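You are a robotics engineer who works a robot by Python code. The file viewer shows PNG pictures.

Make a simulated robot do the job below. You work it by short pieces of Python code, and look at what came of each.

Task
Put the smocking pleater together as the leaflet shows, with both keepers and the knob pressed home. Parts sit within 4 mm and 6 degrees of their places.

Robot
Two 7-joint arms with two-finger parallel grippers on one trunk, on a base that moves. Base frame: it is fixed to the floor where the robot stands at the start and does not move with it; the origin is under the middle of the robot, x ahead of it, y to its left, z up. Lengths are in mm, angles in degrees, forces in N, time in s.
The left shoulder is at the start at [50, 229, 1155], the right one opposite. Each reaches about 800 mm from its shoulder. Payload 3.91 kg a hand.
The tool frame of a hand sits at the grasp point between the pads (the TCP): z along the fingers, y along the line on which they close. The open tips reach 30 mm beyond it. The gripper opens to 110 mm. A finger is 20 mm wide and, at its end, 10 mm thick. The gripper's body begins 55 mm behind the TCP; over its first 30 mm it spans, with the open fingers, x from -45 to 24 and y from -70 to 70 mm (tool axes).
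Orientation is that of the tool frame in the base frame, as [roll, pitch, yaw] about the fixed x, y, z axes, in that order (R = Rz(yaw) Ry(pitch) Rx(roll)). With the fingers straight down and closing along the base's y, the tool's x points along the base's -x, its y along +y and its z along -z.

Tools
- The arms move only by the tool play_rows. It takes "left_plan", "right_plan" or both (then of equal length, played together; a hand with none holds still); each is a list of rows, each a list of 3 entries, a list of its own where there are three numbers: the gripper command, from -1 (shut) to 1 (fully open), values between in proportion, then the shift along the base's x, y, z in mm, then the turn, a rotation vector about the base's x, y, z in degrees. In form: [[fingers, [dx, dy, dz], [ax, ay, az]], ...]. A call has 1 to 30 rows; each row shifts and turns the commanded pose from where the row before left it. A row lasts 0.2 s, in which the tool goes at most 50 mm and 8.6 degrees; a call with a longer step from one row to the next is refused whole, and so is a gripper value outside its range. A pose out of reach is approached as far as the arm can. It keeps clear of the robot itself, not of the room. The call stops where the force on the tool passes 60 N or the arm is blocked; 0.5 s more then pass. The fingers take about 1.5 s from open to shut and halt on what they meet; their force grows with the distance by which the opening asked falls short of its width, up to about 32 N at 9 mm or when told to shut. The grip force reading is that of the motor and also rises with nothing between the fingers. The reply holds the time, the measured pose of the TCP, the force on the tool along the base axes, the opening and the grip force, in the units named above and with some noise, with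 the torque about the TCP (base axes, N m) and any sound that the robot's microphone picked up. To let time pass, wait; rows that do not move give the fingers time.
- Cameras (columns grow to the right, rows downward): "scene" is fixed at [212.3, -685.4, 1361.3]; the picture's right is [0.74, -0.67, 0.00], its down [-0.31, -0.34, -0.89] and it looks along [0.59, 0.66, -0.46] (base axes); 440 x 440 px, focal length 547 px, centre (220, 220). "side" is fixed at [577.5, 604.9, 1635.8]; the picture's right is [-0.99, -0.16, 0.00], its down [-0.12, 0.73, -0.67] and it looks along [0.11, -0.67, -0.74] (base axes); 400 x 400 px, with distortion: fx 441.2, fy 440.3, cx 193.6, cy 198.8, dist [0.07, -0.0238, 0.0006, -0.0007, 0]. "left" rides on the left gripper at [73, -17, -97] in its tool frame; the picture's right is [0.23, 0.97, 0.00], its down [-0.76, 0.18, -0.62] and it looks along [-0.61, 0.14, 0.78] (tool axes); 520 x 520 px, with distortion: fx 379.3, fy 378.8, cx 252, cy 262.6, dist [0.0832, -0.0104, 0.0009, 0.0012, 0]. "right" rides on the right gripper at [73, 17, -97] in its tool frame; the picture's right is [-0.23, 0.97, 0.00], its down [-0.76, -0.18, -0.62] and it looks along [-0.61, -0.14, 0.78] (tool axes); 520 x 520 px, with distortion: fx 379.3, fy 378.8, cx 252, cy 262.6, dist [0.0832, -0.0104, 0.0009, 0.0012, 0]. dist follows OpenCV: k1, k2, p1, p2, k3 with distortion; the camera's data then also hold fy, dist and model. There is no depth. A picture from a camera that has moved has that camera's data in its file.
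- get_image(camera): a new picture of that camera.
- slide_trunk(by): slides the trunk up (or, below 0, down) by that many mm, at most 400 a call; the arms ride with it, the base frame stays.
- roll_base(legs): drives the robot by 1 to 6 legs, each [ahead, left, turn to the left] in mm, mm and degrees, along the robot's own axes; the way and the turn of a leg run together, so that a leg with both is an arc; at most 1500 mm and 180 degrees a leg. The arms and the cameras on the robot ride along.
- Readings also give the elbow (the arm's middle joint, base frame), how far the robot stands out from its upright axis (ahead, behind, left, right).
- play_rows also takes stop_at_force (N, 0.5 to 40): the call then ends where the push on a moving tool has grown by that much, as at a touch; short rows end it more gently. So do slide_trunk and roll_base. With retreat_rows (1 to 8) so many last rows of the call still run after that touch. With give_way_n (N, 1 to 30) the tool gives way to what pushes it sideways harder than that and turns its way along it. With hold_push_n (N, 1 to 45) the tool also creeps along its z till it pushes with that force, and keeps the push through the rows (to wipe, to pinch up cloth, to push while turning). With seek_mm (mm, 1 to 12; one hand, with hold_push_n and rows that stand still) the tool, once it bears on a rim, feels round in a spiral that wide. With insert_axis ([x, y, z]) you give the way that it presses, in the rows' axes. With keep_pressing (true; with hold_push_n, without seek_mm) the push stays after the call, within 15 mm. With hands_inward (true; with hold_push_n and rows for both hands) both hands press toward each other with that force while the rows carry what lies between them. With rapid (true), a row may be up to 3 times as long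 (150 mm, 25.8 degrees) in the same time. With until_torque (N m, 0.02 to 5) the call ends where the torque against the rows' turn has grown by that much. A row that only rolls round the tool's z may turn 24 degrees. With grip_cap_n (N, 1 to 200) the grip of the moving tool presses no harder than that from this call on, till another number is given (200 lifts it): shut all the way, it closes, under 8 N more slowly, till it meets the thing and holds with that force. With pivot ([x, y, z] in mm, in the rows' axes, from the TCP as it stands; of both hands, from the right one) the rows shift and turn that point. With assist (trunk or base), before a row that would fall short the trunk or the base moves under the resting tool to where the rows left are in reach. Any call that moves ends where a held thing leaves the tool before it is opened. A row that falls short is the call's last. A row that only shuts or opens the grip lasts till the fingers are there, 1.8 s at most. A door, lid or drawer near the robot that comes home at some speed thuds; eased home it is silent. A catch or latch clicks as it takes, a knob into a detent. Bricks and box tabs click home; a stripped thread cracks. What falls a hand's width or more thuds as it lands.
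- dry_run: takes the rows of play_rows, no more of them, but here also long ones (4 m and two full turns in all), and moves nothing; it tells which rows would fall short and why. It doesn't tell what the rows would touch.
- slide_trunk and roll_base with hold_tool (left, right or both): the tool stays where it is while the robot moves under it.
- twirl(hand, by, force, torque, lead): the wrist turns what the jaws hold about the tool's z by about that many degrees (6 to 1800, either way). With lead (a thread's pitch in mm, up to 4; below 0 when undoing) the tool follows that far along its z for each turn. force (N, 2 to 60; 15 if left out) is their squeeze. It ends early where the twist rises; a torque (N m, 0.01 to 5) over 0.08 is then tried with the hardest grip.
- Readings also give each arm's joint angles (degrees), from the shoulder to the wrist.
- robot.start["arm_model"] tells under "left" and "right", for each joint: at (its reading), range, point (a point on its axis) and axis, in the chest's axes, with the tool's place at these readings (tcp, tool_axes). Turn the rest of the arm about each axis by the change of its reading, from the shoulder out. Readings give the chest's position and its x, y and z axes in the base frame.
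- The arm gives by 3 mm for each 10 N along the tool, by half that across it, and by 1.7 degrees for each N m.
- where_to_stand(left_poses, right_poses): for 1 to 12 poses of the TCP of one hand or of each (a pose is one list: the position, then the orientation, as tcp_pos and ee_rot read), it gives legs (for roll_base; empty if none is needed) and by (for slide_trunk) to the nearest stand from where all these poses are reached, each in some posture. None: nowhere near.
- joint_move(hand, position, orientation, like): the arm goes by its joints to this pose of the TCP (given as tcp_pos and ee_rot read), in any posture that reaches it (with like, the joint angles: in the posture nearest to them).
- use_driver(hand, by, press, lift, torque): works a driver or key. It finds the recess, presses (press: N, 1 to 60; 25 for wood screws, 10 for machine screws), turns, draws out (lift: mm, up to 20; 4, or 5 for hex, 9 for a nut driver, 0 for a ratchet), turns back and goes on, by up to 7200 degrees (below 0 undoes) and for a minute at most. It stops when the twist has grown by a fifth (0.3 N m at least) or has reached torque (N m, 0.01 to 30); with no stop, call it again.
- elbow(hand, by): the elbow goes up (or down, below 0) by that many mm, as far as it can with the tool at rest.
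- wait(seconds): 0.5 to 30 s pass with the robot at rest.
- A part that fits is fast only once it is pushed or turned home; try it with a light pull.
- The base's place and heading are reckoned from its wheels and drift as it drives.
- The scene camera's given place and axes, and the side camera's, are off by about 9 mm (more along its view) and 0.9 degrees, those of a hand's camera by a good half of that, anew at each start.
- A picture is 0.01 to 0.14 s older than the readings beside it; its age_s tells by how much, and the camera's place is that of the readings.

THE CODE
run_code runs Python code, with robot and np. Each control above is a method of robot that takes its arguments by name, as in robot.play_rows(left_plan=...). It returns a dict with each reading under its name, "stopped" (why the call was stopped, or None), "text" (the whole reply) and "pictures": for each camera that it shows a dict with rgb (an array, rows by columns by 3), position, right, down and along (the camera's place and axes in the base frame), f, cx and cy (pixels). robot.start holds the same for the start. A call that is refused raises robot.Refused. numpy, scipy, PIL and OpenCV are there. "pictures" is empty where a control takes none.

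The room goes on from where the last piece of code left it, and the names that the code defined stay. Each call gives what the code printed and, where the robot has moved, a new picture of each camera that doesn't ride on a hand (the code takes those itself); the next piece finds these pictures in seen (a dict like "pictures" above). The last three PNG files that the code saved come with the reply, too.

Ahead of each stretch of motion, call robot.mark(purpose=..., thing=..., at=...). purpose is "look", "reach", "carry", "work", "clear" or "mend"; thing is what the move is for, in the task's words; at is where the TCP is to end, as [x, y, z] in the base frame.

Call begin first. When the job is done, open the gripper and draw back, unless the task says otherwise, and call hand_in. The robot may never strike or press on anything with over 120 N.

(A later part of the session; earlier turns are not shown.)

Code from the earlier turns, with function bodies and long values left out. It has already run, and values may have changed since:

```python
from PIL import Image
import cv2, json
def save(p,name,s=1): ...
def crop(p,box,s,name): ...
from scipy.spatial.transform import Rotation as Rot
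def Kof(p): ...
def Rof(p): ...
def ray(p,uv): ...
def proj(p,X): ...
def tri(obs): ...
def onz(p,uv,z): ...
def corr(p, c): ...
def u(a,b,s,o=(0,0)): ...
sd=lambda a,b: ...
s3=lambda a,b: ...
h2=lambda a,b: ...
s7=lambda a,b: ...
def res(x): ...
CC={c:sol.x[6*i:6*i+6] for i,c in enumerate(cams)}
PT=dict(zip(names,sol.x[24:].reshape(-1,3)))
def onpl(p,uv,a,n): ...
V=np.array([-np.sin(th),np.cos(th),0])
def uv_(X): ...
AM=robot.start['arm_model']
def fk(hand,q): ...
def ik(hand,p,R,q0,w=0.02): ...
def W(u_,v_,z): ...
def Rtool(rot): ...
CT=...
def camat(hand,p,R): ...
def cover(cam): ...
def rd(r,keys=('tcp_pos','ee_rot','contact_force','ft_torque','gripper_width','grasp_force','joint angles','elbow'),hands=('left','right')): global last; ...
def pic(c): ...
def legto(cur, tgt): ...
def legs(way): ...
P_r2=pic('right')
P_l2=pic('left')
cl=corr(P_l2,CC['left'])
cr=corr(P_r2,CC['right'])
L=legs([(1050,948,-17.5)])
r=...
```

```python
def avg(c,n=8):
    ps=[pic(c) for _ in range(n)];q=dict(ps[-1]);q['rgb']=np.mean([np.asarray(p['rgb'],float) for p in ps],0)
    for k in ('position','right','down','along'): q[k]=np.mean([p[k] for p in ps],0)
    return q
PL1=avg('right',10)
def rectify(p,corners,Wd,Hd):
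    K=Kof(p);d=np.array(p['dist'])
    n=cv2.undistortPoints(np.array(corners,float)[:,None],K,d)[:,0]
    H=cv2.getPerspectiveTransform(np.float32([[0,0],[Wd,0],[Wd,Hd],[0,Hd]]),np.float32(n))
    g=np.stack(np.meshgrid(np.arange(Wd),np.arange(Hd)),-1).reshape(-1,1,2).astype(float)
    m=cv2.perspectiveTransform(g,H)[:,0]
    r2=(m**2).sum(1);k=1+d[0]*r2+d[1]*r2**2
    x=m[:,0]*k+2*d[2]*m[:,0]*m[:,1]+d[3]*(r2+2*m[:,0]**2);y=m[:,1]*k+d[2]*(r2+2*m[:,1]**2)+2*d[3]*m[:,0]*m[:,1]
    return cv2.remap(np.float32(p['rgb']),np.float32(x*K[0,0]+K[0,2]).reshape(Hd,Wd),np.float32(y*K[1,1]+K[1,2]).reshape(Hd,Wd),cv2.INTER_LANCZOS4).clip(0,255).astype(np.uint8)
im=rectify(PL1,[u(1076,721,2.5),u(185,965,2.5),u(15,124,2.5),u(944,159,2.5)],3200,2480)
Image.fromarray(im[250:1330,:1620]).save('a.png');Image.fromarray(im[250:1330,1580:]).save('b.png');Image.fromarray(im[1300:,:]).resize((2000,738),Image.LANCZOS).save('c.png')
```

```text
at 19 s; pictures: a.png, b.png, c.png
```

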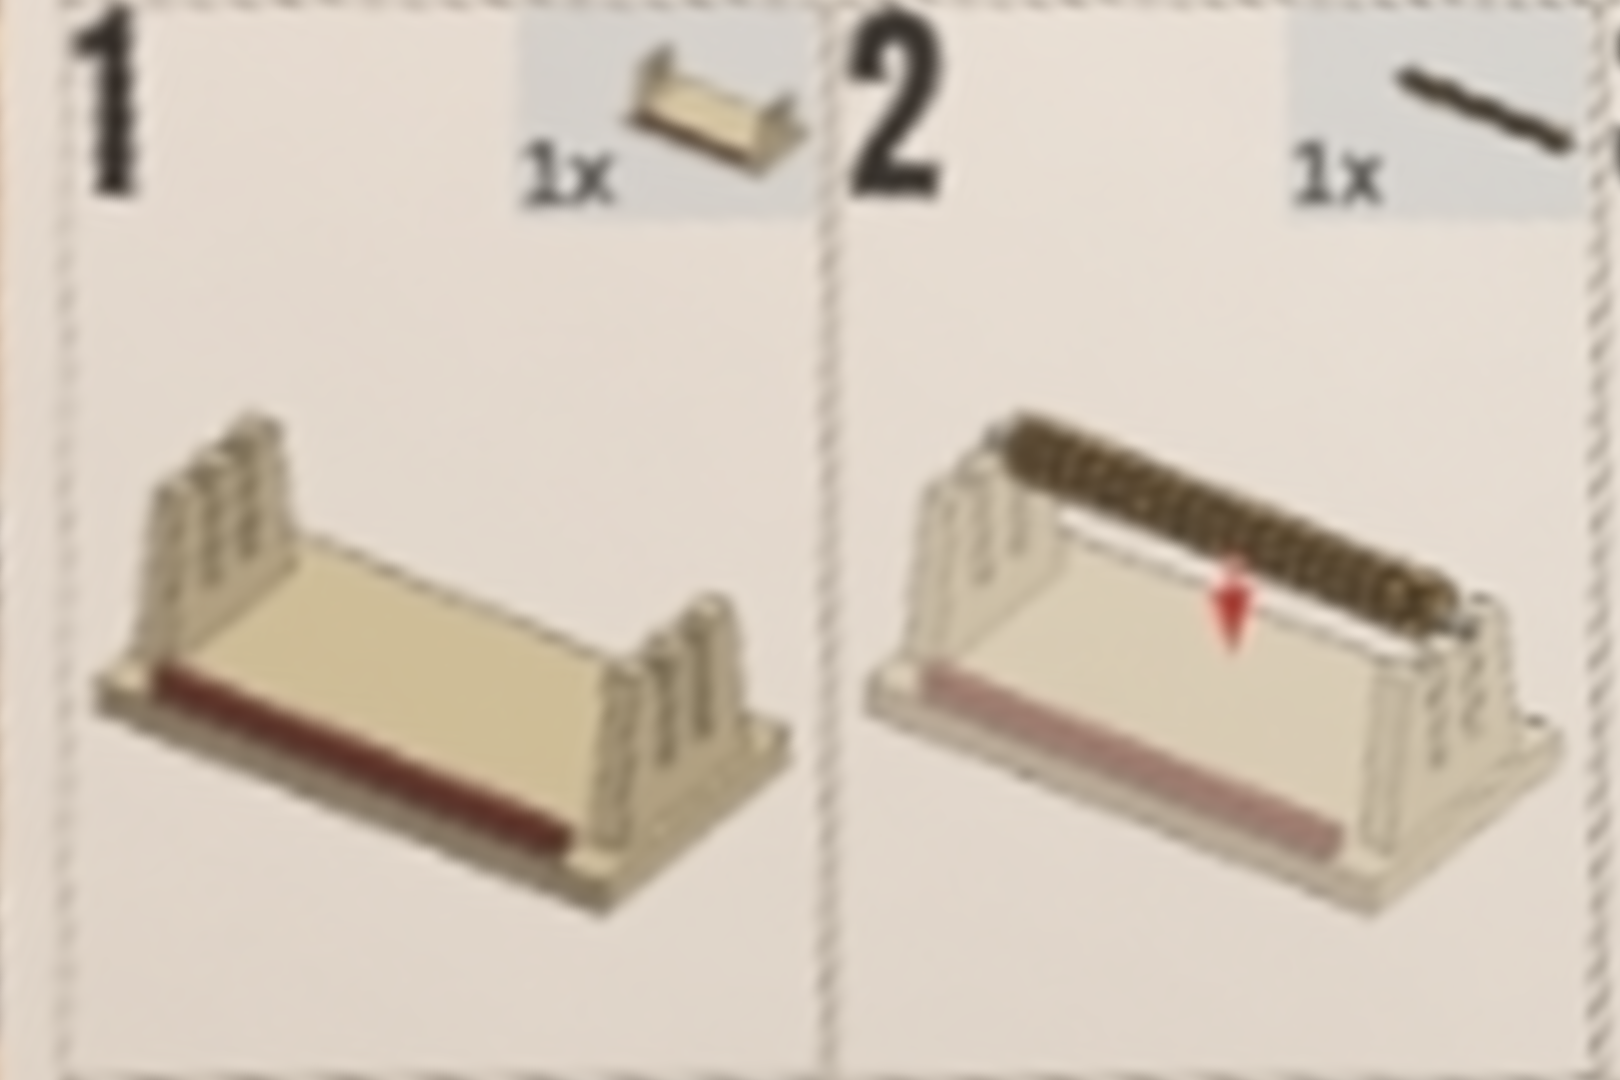

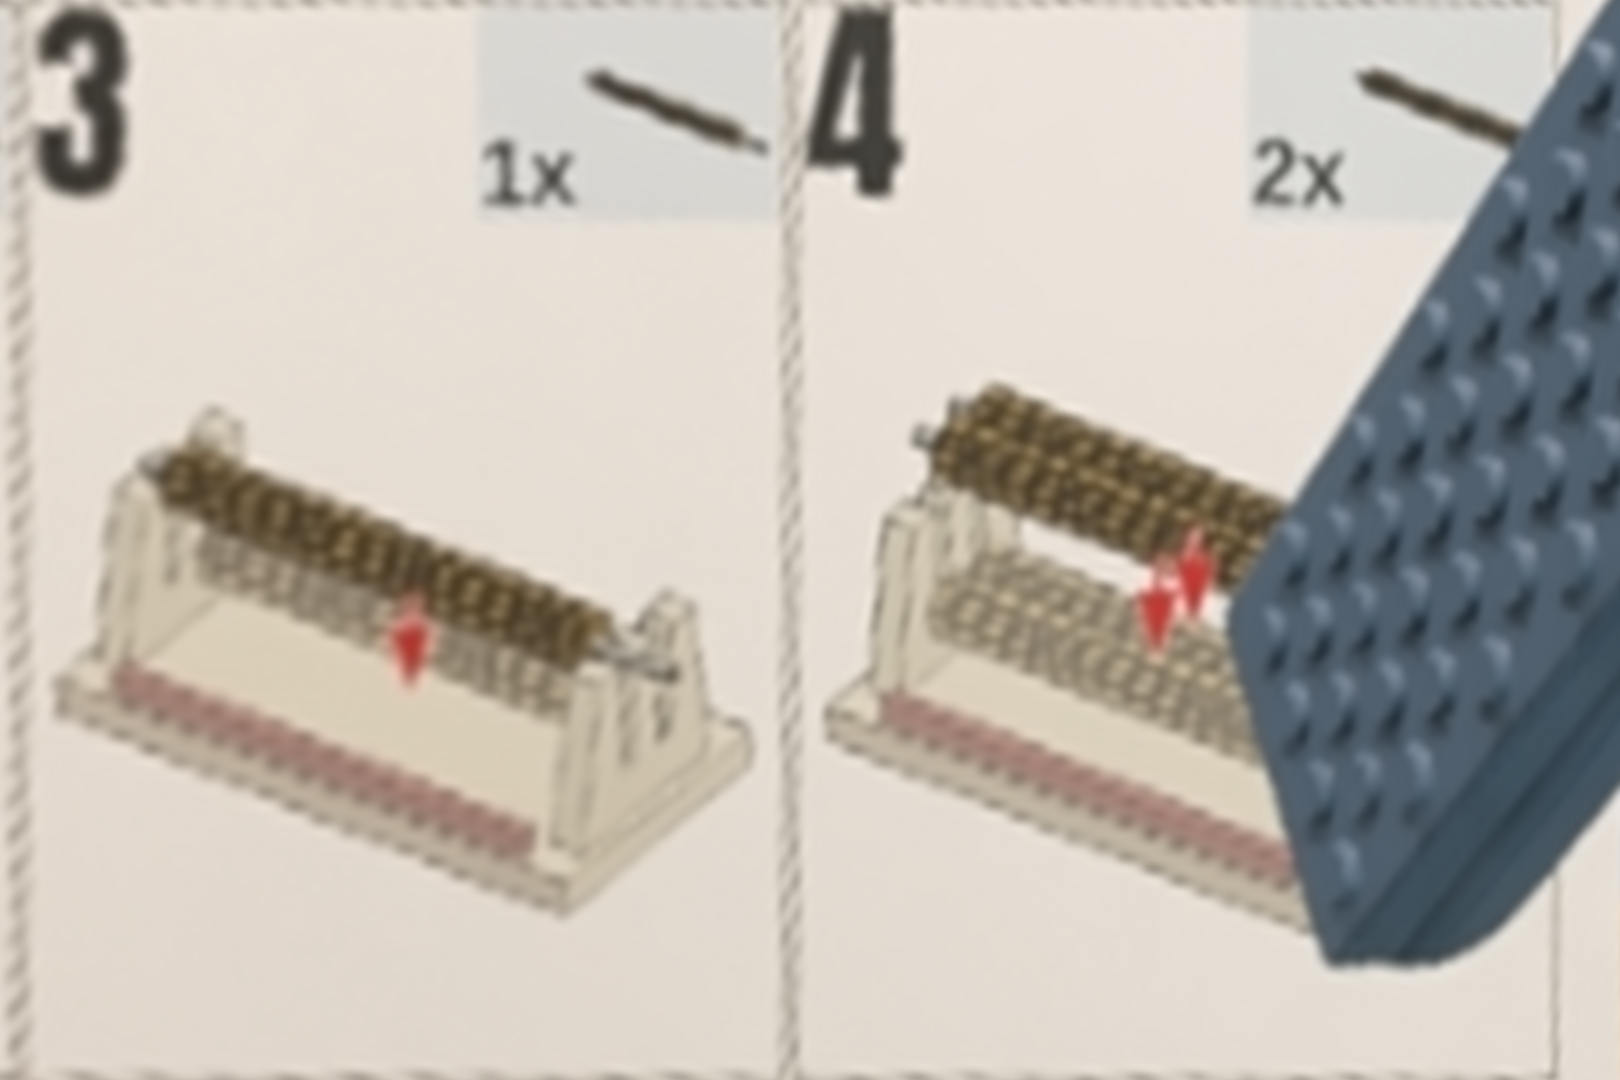

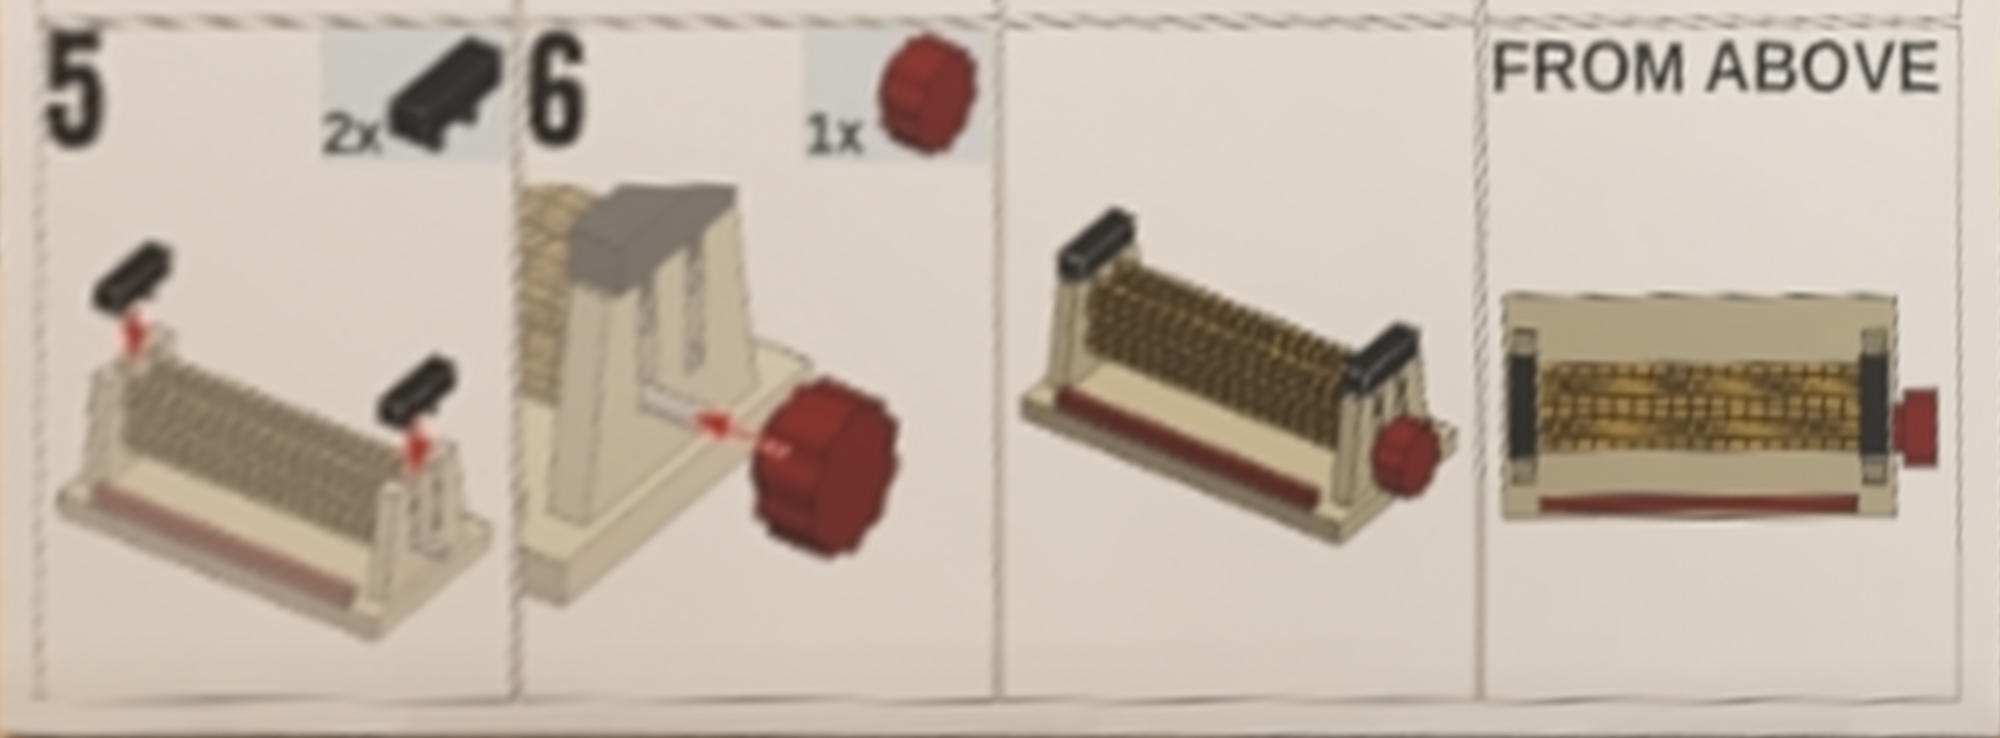

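```python
Image.fromarray(im[1650:2250,2370:3170]).resize((1600,1200),Image.BICUBIC).save('a.png')
Image.fromarray(im[1300:2330,500:1620]).resize((1456,1339),Image.BICUBIC).save('b.png')
Image.fromarray(im[1580:2230,1600:2400]).resize((1600,1300),Image.BICUBIC).save('c.png')
```

```text
at 19 s; pictures: a.png, b.png, c.png
```

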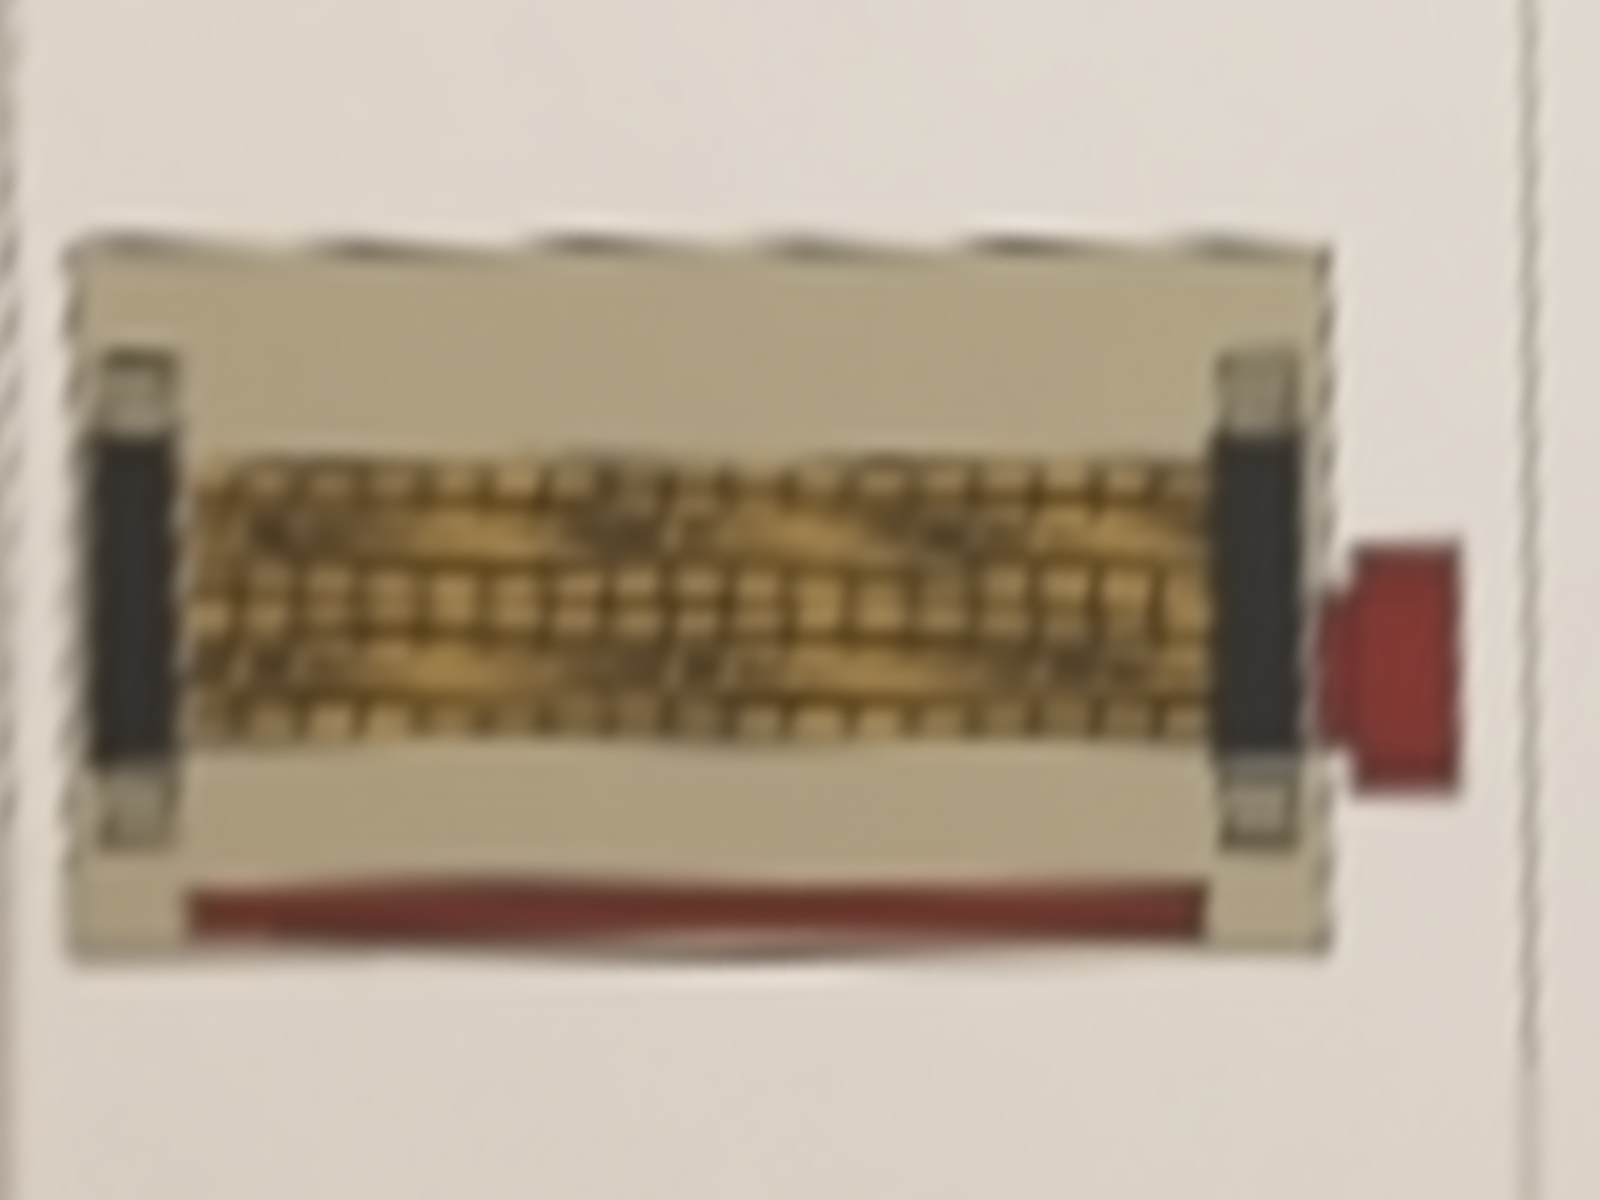

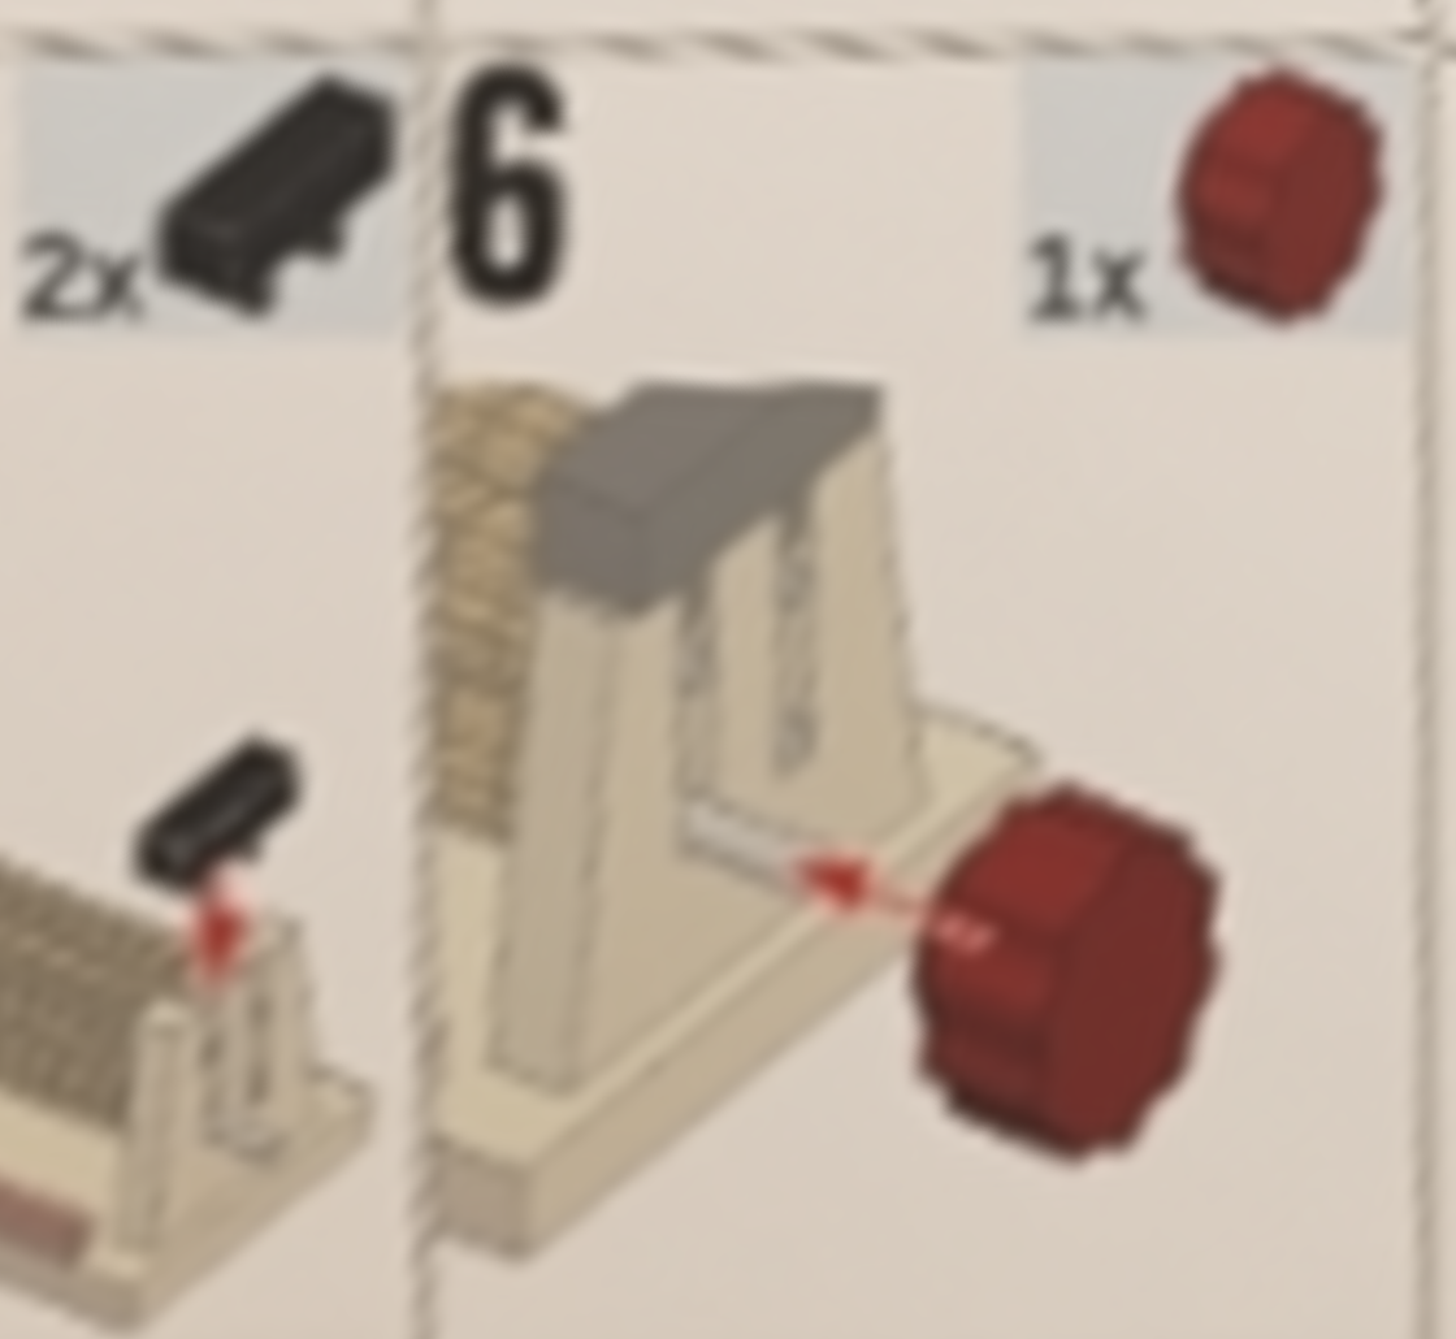

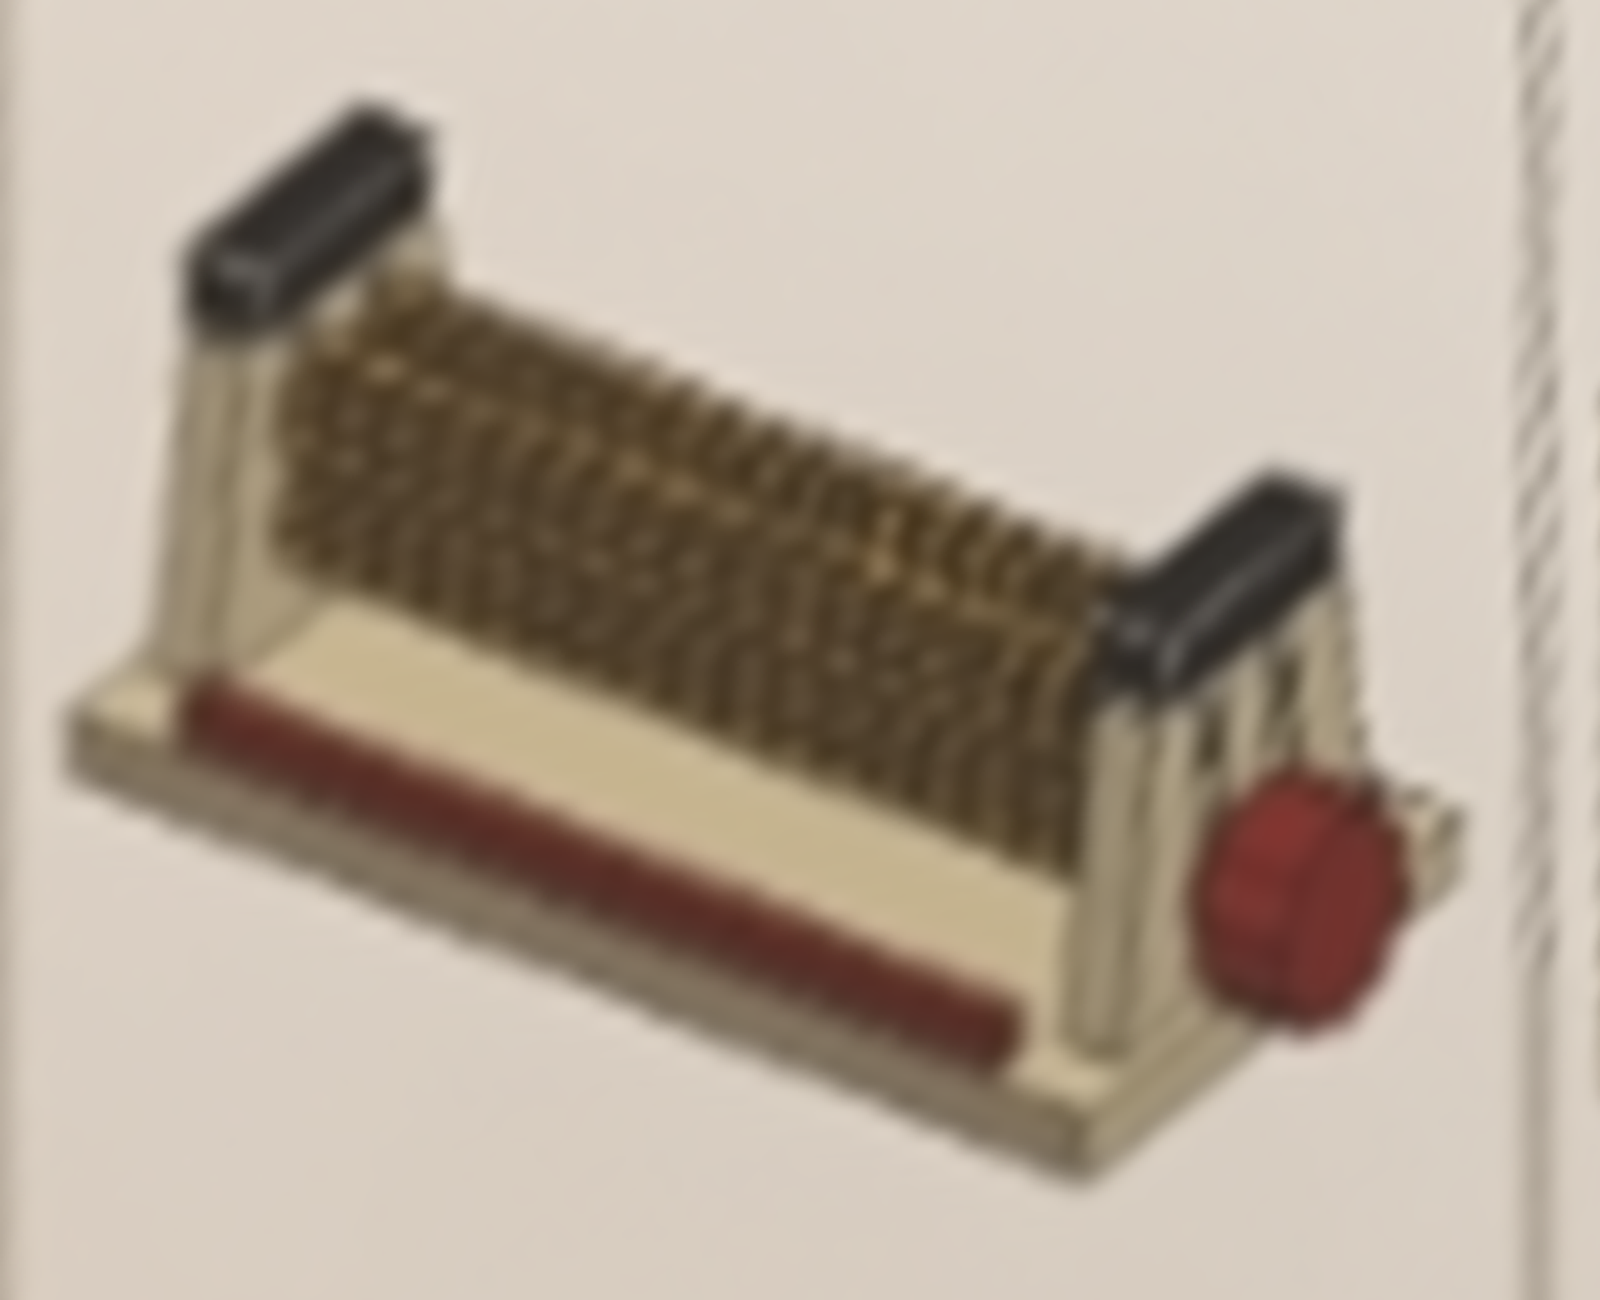

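```python
Sa=avg('scene',8);Da=avg('side',8)
Sc=corr(Sa,CC['scene']);Dc=corr(Da,CC['side'])
posts={'Rn':((700,622),(589,92)),'Rm':((773,597),(549,85)),'Rf':((850,573),(511,75)),'Ln':((213,270),(424,335)),'Lm':((283,252),(378,323)),'Lf':((356,233),(338,310))}
PP={}
for k,(a_,b_) in posts.items():
    PP[k],e=tri([(Sc,s7(*a_)),(Dc,sd(*b_))]);print(k,PP[k].round(1),uv_(PP[k]),e)
ax=PP['Lm']-PP['Rm'];print(np.linalg.norm(ax),np.degrees(np.arctan2(ax[0],ax[1])));ax/=np.linalg.norm(ax)
for px in [(742,768),(818,742),(640,873)]: print(onpl(Sc,s7(*px),PP['Rm']-6.5*ax,ax))
for px in [(265,398),(332,372)]: print(onpl(Sc,s7(*px),PP['Lm']-6.5*ax,ax))
crop(Sa,(290,265,370,345),14,'a.png');crop(Sa,(240,365,305,420),16,'b.png');crop(Sa,(60,190,260,290),7,'c.png')
```

```text
Rn [ 801.5 -271.3  911.5] [846. -18. 912.] [0.4, 0.4]
Rm [ 823.2 -274.6  910.4] [868. -14. 910.] [0.6, 0.6]
Rf [ 844.5 -279.7  910. ] [889. -13. 910.] [0.7, 0.7]
Ln [839.7 -85.4 911.7] [826. 171. 912.] [0.3, 0.3]
Lm [862.1 -89.3 911.2] [849. 174. 911.] [1.1, 1.1]
Lf [883.  -94.9 911.3] [871. 175. 911.] [0.6, 0.6]
189.33263136414112 11.838025869338026
[ 811.7  -278.69  872.31]
[ 833.32 -283.22  871.54]
[ 785.43 -273.1   853.94]
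[851.67 -93.62 873.09]
[872.26 -97.95 874.91]
at 19 s; pictures: a.png, b.png, c.png
```

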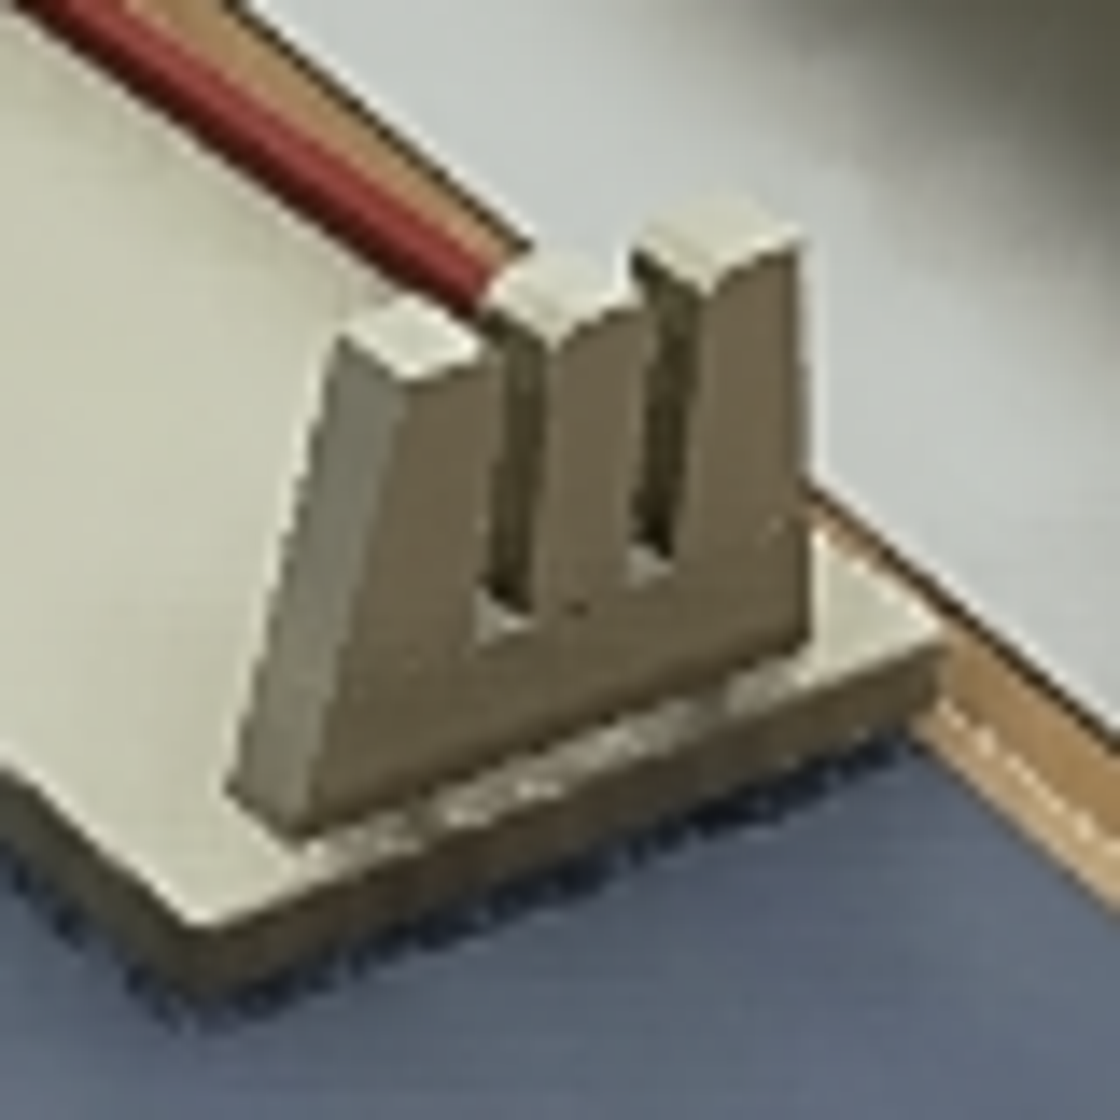

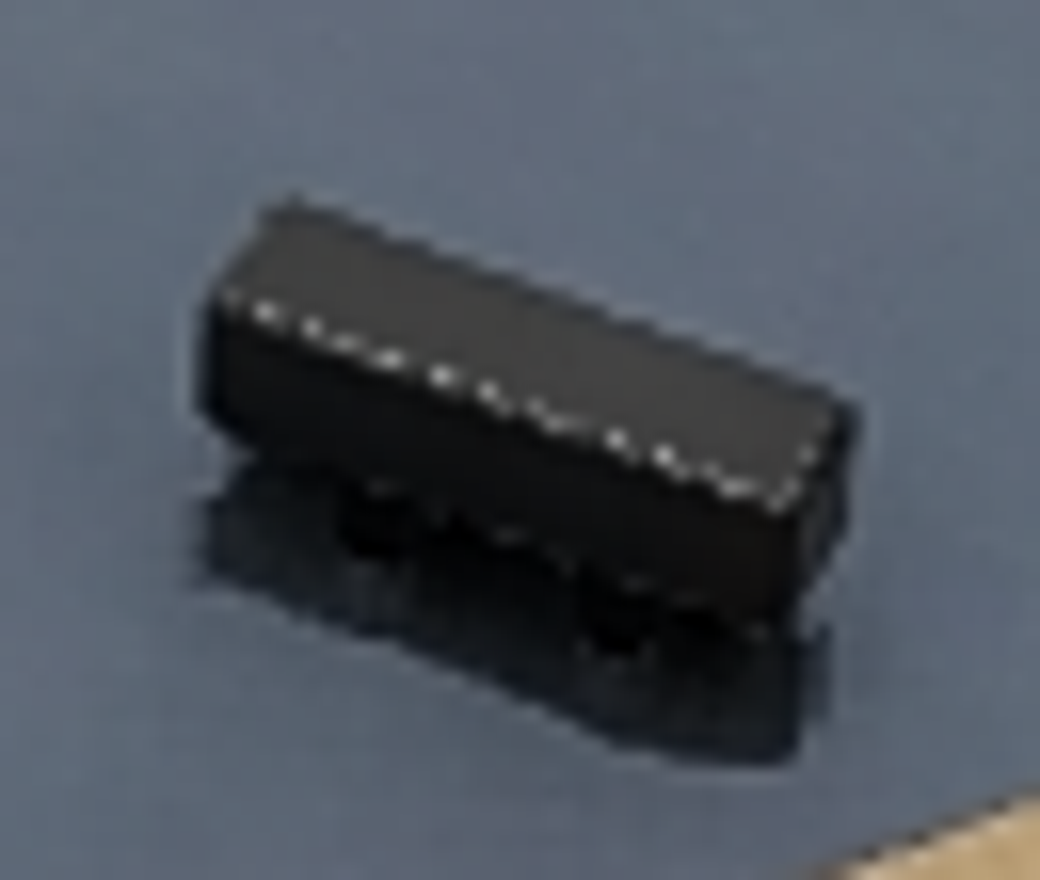

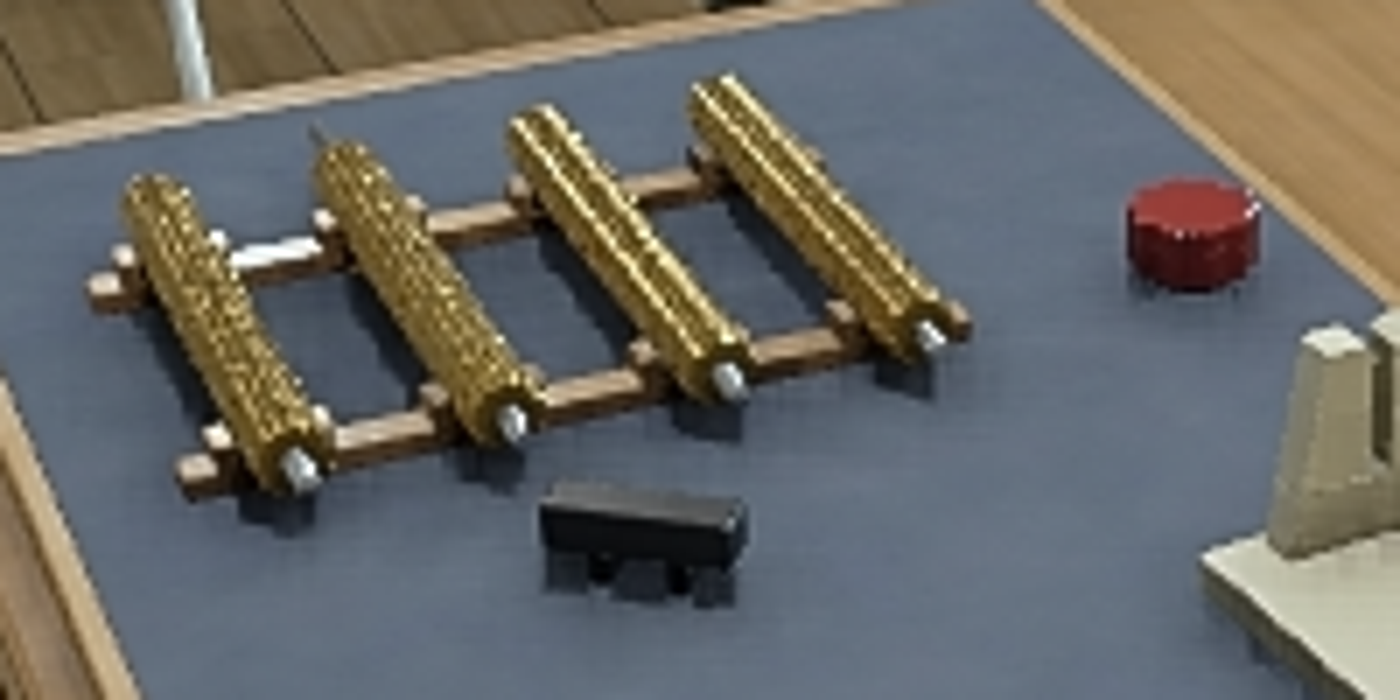

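```python
Z=np.array([0,0,1.])
FC=(PP['Lm']+PP['Rm'])/2; A=np.array([ax[0],ax[1],0]);A/=np.linalg.norm(A);Bv=np.cross(A,Z)
def Rxz(x,z):
    z=np.array(z,float);z/=np.linalg.norm(z);x=np.array(x,float);x=x-z*(x@z);x/=np.linalg.norm(x);return np.c_[x,np.cross(z,x),z]
def Rlean(a,phi,sgn=-1):
    b=np.cross(a,Z);p=np.radians(phi);return Rxz(sgn*a,-Z*np.cos(p)+b*np.sin(p))
def at(obj,R,e=26): return obj-R[:,2]*e,R
def F(b,a,z): return np.array([FC[0],FC[1],0])+b*Bv+a*A+z*Z
def keyposes(sg):
    K={}
    K['r1']=at(np.array([683,205,860.]),Rlean(V,0,sg));K['r1lean']=at(np.array([683,205,860.]),Rlean(V,25,sg))
    K['r4']=at(np.array([856,152,860.]),Rlean(V,0,sg))
    K['near lo']=at(F(-11,0,876),Rlean(A,0,sg));K['far lo']=at(F(11,0,892),Rlean(A,0,sg));K['far above']=at(F(11,0,935),Rlean(A,0,sg));K['near hi']=at(F(-11,0,905),Rlean(A,25,sg))
    K['keepL']=at(F(0,94,918),Rlean(A,0,sg))
    al=np.radians(35)
    K['knob in']=at(F(11,118,876),Rxz(Z,-A*np.cos(al)-Z*np.sin(al)),18)
    return K
qL=np.array(last['left_joint angles'])
for (ru,rv,hd,hz) in [(255,20,-17.5,1156),(255,80,-17.5,1156),(235,60,-35,1156),(235,100,-35,1156)]:
  st=W(ru,rv,hz);Rb=Rot.from_euler('z',hd,degrees=True).as_matrix()
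  for sg in (-1,1):
    print('stand',ru,rv,hd,'sg',sg)
    for k,(p,R) in keyposes(sg).items():
        q,e,er=ik('left',Rb.T@(p-st),Rb.T@R,qL)
        wr=Rb.T@(p-R[:,2]*190-st)
        print('   ',k,q.round(0),round(e,1),round(er,1),'wrist dist',round(np.linalg.norm(wr-[50,229,0])))
```

```text
stand 255 20 -17.5 sg -1
    r1 [ 104.   86. -121.  122.  -98.   75.  -54.] 0.0 0.0 wrist dist 332
    r1lean [ 101.  103. -124.  136. -126.   57.  -47.] 0.0 0.0 wrist dist 266
    r4 [  98.   54. -118.   79.  -81.   70.  -68.] 0.0 0.0 wrist dist 497
    near lo [  93.    5. -112.   49.  -73.   75.  -43.] 0.0 0.0 wrist dist 572
    far lo [  92.    1. -111.   37.  -71.   79.  -50.] 0.0 0.0 wrist dist 591
    far above [  96.    1. -110.   39.  -70.   83.  -49.] 0.0 0.0 wrist dist 589
    near hi [  99.   15. -114.   81. -103.   63.  -12.] 0.0 0.0 wrist dist 489
    keepL [  98.   19. -112.   59.  -73.   78.  -48.] 0.0 0.0 wrist dist 550
    knob in [ 71.  36. -84.  49. -40.  67. -91.] 0.0 0.0 wrist dist 572
stand 255 20 -17.5 sg 1
    r1 [ 112.   64. -144.  136. -128.   77. -169.] 58.8 31.5 wrist dist 332
    r1lean [ 103.   79. -144.  141. -161.   72. -169.] 47.3 22.0 wrist dist 266
    r4 [ 110.   52. -144.  108. -133.   49. -169.] 48.2 39.7 wrist dist 497
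    near lo [ 113.    3. -143.   87.  -90.   36. -169.] 31.3 28.0 wrist dist 572
    far lo [ 114.    3. -144.   85.  -90.   35. -169.] 34.6 30.8 wrist dist 591
    far above [ 117.    7. -138.   87.  -90.   41. -169.] 37.0 32.6 wrist dist 589
    near hi [ 118.    2. -144.   89.  -96.   38. -169.] 9.1 8.1 wrist dist 489
    keepL [ 119.   17. -144.   96.  -98.   39. -169.] 34.8 31.5 wrist dist 550
    knob in [ 71.  36. -84.  49. -40.  67. -91.] 0.0 0.0 wrist dist 572
stand 255 80 -17.5 sg -1
    r1 [ 103.   77. -122.  127.  -99.   73.  -40.] 0.0 0.0 wrist dist 310
    r1lean [  99.   92. -126.  141. -133.   60.  -29.] 3.1 0.8 wrist dist 236
    r4 [  98.   49. -118.   84.  -82.   70.  -59.] 0.0 0.0 wrist dist 482
    near lo [  90.   -7. -112.   36.  -72.   78.  -44.] 0.0 0.0 wrist dist 593
    far lo [  88.  -15. -111.   14.  -71.   83.  -56.] 0.1 0.0 wrist dist 611
    far above [  93.  -14. -110.   18.  -70.   86.  -54.] 0.1 0.0 wrist dist 609
    near hi [  99.    5. -115.   73. -100.   63.  -10.] 0.0 0.0 wrist dist 514
    keepL [  97.   11. -111.   54.  -72.   78.  -44.] 0.0 0.0 wrist dist 561
    knob in [ 71.  32. -85.  54. -43.  60. -86.] 0.0 0.0 wrist dist 563
stand 255 80 -17.5 sg 1
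    r1 [ 114.   57. -144.  138. -122.   71. -169.] 42.8 23.4 wrist dist 310
    r1lean [ 107.   68. -144.  141. -149.   69. -169.] 35.7 13.6 wrist dist 236
    r4 [ 112.   45. -144.  110. -125.   49. -169.] 41.6 34.4 wrist dist 482
    near lo [ 107.    0. -133.   80.  -90.   45. -169.] 32.8 27.9 wrist dist 593
    far lo [ 108.    0. -134.   78.  -90.   44. -169.] 36.4 30.7 wrist dist 611
    far above [ 110.    3. -128.   79.  -90.   50. -169.] 38.6 32.1 wrist dist 609
    near hi [ 117.   -7. -143.   82.  -90.   39. -169.] 10.0 8.7 wrist dist 514
    keepL [ 119.    8. -144.   92.  -91.   36. -169.] 33.5 30.2 wrist dist 561
    knob in [ 71.  32. -85.  54. -43.  60. -86.] 0.0 0.0 wrist dist 563
stand 235 60 -35 sg -1
    r1 [  99.  112. -115.  132. -104.   80.  -51.] 0.0 0.0 wrist dist 286
    r1lean [  99.  130. -122.  141. -125.   59.  -54.] 9.7 2.8 wrist dist 225
    r4 [ 104.   79. -121.   93.  -88.   73.  -60.] 0.0 0.0 wrist dist 449
    near lo [  96.   27. -115.   66.  -75.   72.  -31.] 0.0 0.0 wrist dist 533
    far lo [  96.   25. -114.   59.  -73.   75.  -36.] 0.0 0.0 wrist dist 551
    far above [ 101.   25. -113.   60.  -72.   79.  -36.] 0.0 0.0 wrist dist 549
    near hi [ 100.   34. -115.   92. -108.   68.   -3.] 0.0 0.0 wrist dist 452
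    keepL [ 103.   42. -116.   76.  -76.   76.  -37.] 0.0 0.0 wrist dist 506
    knob in [ 71.  62. -93.  69. -30.  53. -91.] 0.0 0.0 wrist dist 526
stand 235 60 -35 sg 1
    r1 [ 110.   83. -144.  141. -127.   88. -169.] 63.0 29.7 wrist dist 286
    r1lean [  10.  125.  -67.  141. -161.   23. -169.] 9.6 2.9 wrist dist 225
    r4 [ 112.   72. -144.  115. -131.   65. -169.] 58.0 38.4 wrist dist 449
    near lo [ 113.   23. -142.   92.  -90.   45. -169.] 26.2 23.1 wrist dist 533
    far lo [ 115.   23. -143.   90.  -90.   44. -169.] 29.5 26.0 wrist dist 551
    far above [ 117.   26. -136.   91.  -90.   52. -169.] 32.3 27.6 wrist dist 549
    near hi [ 118.   21. -144.   95.  -98.   47. -169.] 4.6 4.0 wrist dist 452
    keepL [ 121.   37. -144.  102.  -97.   50. -169.] 31.5 27.1 wrist dist 506
    knob in [ 71.  62. -93.  69. -30.  53. -91.] 0.0 0.0 wrist dist 526
stand 235 100 -35 sg -1
    r1 [ 100.  105. -117.  135. -105.   79.  -41.] 0.0 0.0 wrist dist 270
    r1lean [ 101.  122. -125.  141. -125.   61.  -46.] 22.8 6.6 wrist dist 203
    r4 [ 104.   75. -121.   96.  -88.   72.  -53.] 0.0 0.0 wrist dist 438
    near lo [  95.   20. -114.   60.  -74.   73.  -31.] 0.0 0.0 wrist dist 548
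    far lo [  95.   18. -113.   52.  -72.   76.  -36.] 0.0 0.0 wrist dist 566
    far above [  99.   19. -112.   53.  -71.   80.  -36.] 0.0 0.0 wrist dist 564
    near hi [ 100.   27. -115.   87. -106.   68.   -1.] 0.0 0.0 wrist dist 471
    keepL [ 102.   36. -115.   73.  -75.   76.  -34.] 0.0 0.0 wrist dist 515
    knob in [ 71.  59. -91.  71. -34.  49. -86.] 0.0 0.0 wrist dist 519
stand 235 100 -35 sg 1
    r1 [ 112.   78. -144.  141. -121.   84. -169.] 50.2 24.3 wrist dist 270
    r1lean [  -0.  123.  -54.  141. -154.   24. -169.] 22.8 6.6 wrist dist 203
    r4 [ 114.   67. -144.  116. -126.   64. -169.] 50.5 34.4 wrist dist 438
    near lo [ 109.   21. -134.   87.  -90.   50. -169.] 26.7 22.8 wrist dist 548
    far lo [ 110.   21. -135.   85.  -90.   50. -169.] 30.1 25.6 wrist dist 566
    far above [ 111.   24. -128.   86.  -90.   58. -169.] 32.6 27.0 wrist dist 564
    near hi [ 117.   14. -144.   90.  -93.   46. -169.] 4.6 4.1 wrist dist 471
    keepL [ 121.   31. -144.   99.  -93.   48. -169.] 29.6 25.9 wrist dist 515
    knob in [ 71.  59. -91.  71. -34.  49. -86.] 0.0 0.0 wrist dist 519
at 19 s; pictures: none, as the robot has not moved
```

```python
kr=np.array([onz(Sc,u(*px,16,(240,365)),862) for px in [(285,200),(850,405),(790,505),(205,295)]]);print(kr)
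dR=(kr[0]+kr[3]-kr[1]-kr[2])/2;print(np.linalg.norm(dR),np.degrees(np.arctan2(dR[1],dR[0])),kr.mean(0))
kl=np.array([onz(Sc,u(*px,7,(60,190)),862) for px in [(555,482),(750,497),(735,525),(538,505)]]);print(kl)
dL=(kl[0]+kl[3]-kl[1]-kl[2])/2;print(np.linalg.norm(dL),np.degrees(np.arctan2(dL[1],dL[0])),kl.mean(0))
def Rz(d): return Rot.from_euler('z',d,degrees=True).as_matrix()
def Rtilt(h,al):
    # fingers point along horizontal h, pitched al below the horizontal, camera on top
    a=np.radians(al);return Rxz(Z*np.cos(a)+h*np.sin(a),h*np.cos(a)-Z*np.sin(a))
st=W(250,0,1156);Rb=Rz(-17.5)
K={}
K['travel']=(st+Rb@[430,-200,40],Rtilt(Rb@Rz(-25)@[0,1,0],10))
for yw in (10,20):
  for al in (5,15):
    R=Rtilt(Rz(-yw)@A,al);K['obs',yw,al]=(F(-12,-285,1030)-R@CT['right'][0],R)
d=dR/np.linalg.norm(dR);h=np.cross(d,Z)
K['keepR pick a']=at(np.r_[kr.mean(0)[:2],855],Rtilt(h,60));K['keepR pick b']=at(np.r_[kr.mean(0)[:2],855],Rtilt(-h,60))
K['keepR place']=at(F(0,-94,918),Rtilt(A,60))
K['steady']=at(F(0,-101,885),Rtilt(Rz(-20)@A,35),30)
qR=np.array(AM['right']['at'])
for k,(p,R) in K.items():
    q,e,er=ik('right',Rb.T@(p-st),Rb.T@R,qR)
    wr=Rb.T@(p-R[:,2]*190-st)
    print('   ',k,uv_(p),q.round(0),round(e,1),round(er,1),'wrist dist',round(np.linalg.norm(wr-[50,-229,0])),'elbow',fk('right',q)[2][3].round())
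print(h)
```

```text
[[ 633.06 -305.68  862.  ]
 [ 649.57 -352.68  862.  ]
 [ 637.58 -356.79  862.  ]
 [ 620.17 -309.11  862.  ]]
50.288078836450744 109.71228029581637 [ 635.09 -331.06  862.  ]
[[698.46  60.6  862.  ]
 [731.72  20.06 862.  ]
 [720.06  11.14 862.  ]
 [688.26  53.58 862.  ]]
52.72406797314605 128.09531461308416 [709.62  36.35 862.  ]
    travel [ 680. -200. 1196.] [ 93.  83. -79. 120. -31.  35. -51.] 0.0 0.0 wrist dist 340 elbow [ 108. -534.    7.]
    ('obs', 10, 5) [ 864. -114.  949.] [ 60.  24. -57.  40. -35.  74. -98.] 0.0 0.0 wrist dist 587 elbow [ 307. -340. -134.]
    ('obs', 10, 15) [ 863. -129.  934.] [ 63.  27. -62.  43. -40.  72. -94.] 0.0 0.0 wrist dist 582 elbow [ 306. -356. -122.]
    ('obs', 20, 5) [ 880. -113.  949.] [ 57.  28. -56.  50. -34.  60. -95.] 0.0 0.0 wrist dist 571 elbow [ 293. -358. -144.]
    ('obs', 20, 15) [ 877. -128.  934.] [ 60.  31. -62.  53. -40.  58. -89.] 0.0 0.0 wrist dist 564 elbow [ 292. -376. -128.]
    keepR pick a [ 695. -133.  878.] [  44.   47.  -59.  120. -131.   72.   25.] 0.0 0.0 wrist dist 341 elbow [ 213. -444. -154.]
    keepR pick b [ 716. -117.  878.] [  81.   14.  -97.   67.  -86.  107. -163.] 0.0 0.0 wrist dist 532 elbow [ 352. -284.  -50.]
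    keepR place [869. -27. 941.] [ 83.   8. -83.  38. -71.  77. -70.] 0.0 0.0 wrist dist 590 elbow [ 358. -252.  -37.]
    steady [862. -44. 902.] [ 68.  26. -77.  62. -61.  47. -63.] 0.0 0.0 wrist dist 544 elbow [ 318. -348. -103.]
[ 0.94  0.34 -0.  ]
at 19 s; pictures: none, as the robot has not moved
```

```python
cr=corr(PL1,CC['right'])
for px,z in [((15,124),830),((944,159),830),((1116,95),828),((185,965),1097),((1076,721),1099)]: print(uv_(onz(cr,u(*px,2.5),z)))
def eul(R): return Rot.from_matrix(R).as_euler('xyz',degrees=True).tolist()
bx,by,bh=last['robot x, y, heading'];Rb=Rz(bh)
p=np.array([bx,by,1156])+Rb@[430,-200,40];R=Rtilt(Rb@Rz(-25)@[0,1,0],10)
robot.mark(purpose='clear',thing='leaflet',at=p.round().tolist())
r=robot.joint_move(hand='right',position=p.tolist(),orientation=eul(R),like=[93,83,-79,120,-31,35,-51]);rd(r)
```

```text
[1135.  319.  830.]
[1135. -109.  830.]
[1167. -208.  828.]
[ 986.  319. 1097.]
[ 988. -101. 1099.]
t 23.1 stopped None base [1261.4, 586.1, -18.8] out [515.0, 295.0, 412.0, 597.0] chest [1263.4, 585.6, 1156.5]
left {'tcp_pos': [1715.8, 532.7, 1182.9], 'ee_rot': [-179.9, 0.0, -127.0], 'contact_force': [0.4, 0.5, 0.6], 'ft_torque': [0.04, 0.01, 0.0], 'gripper_width': 109.9, 'grasp_force': 0.0, 'joint angles': [125.1, 25.9, -99.1, 87.2, -59.0, 98.2, -47.0], 'elbow': [1643.8, 821.0, 1322.1]}
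right {'tcp_pos': [1604.2, 259.5, 1195.7], 'ee_rot': [178.7, -80.1, 47.3], 'contact_force': [-0.5, 0.5, 0.9], 'ft_torque': [0.01, 0.01, 0.0], 'gripper_width': 110.0, 'grasp_force': 0.0, 'joint angles': [116.1, 82.5, -103.5, 120.2, -25.6, 32.9, -55.8], 'elbow': [1190.1, 47.8, 1177.6]}
at 23 s; pictures: scene, side
```

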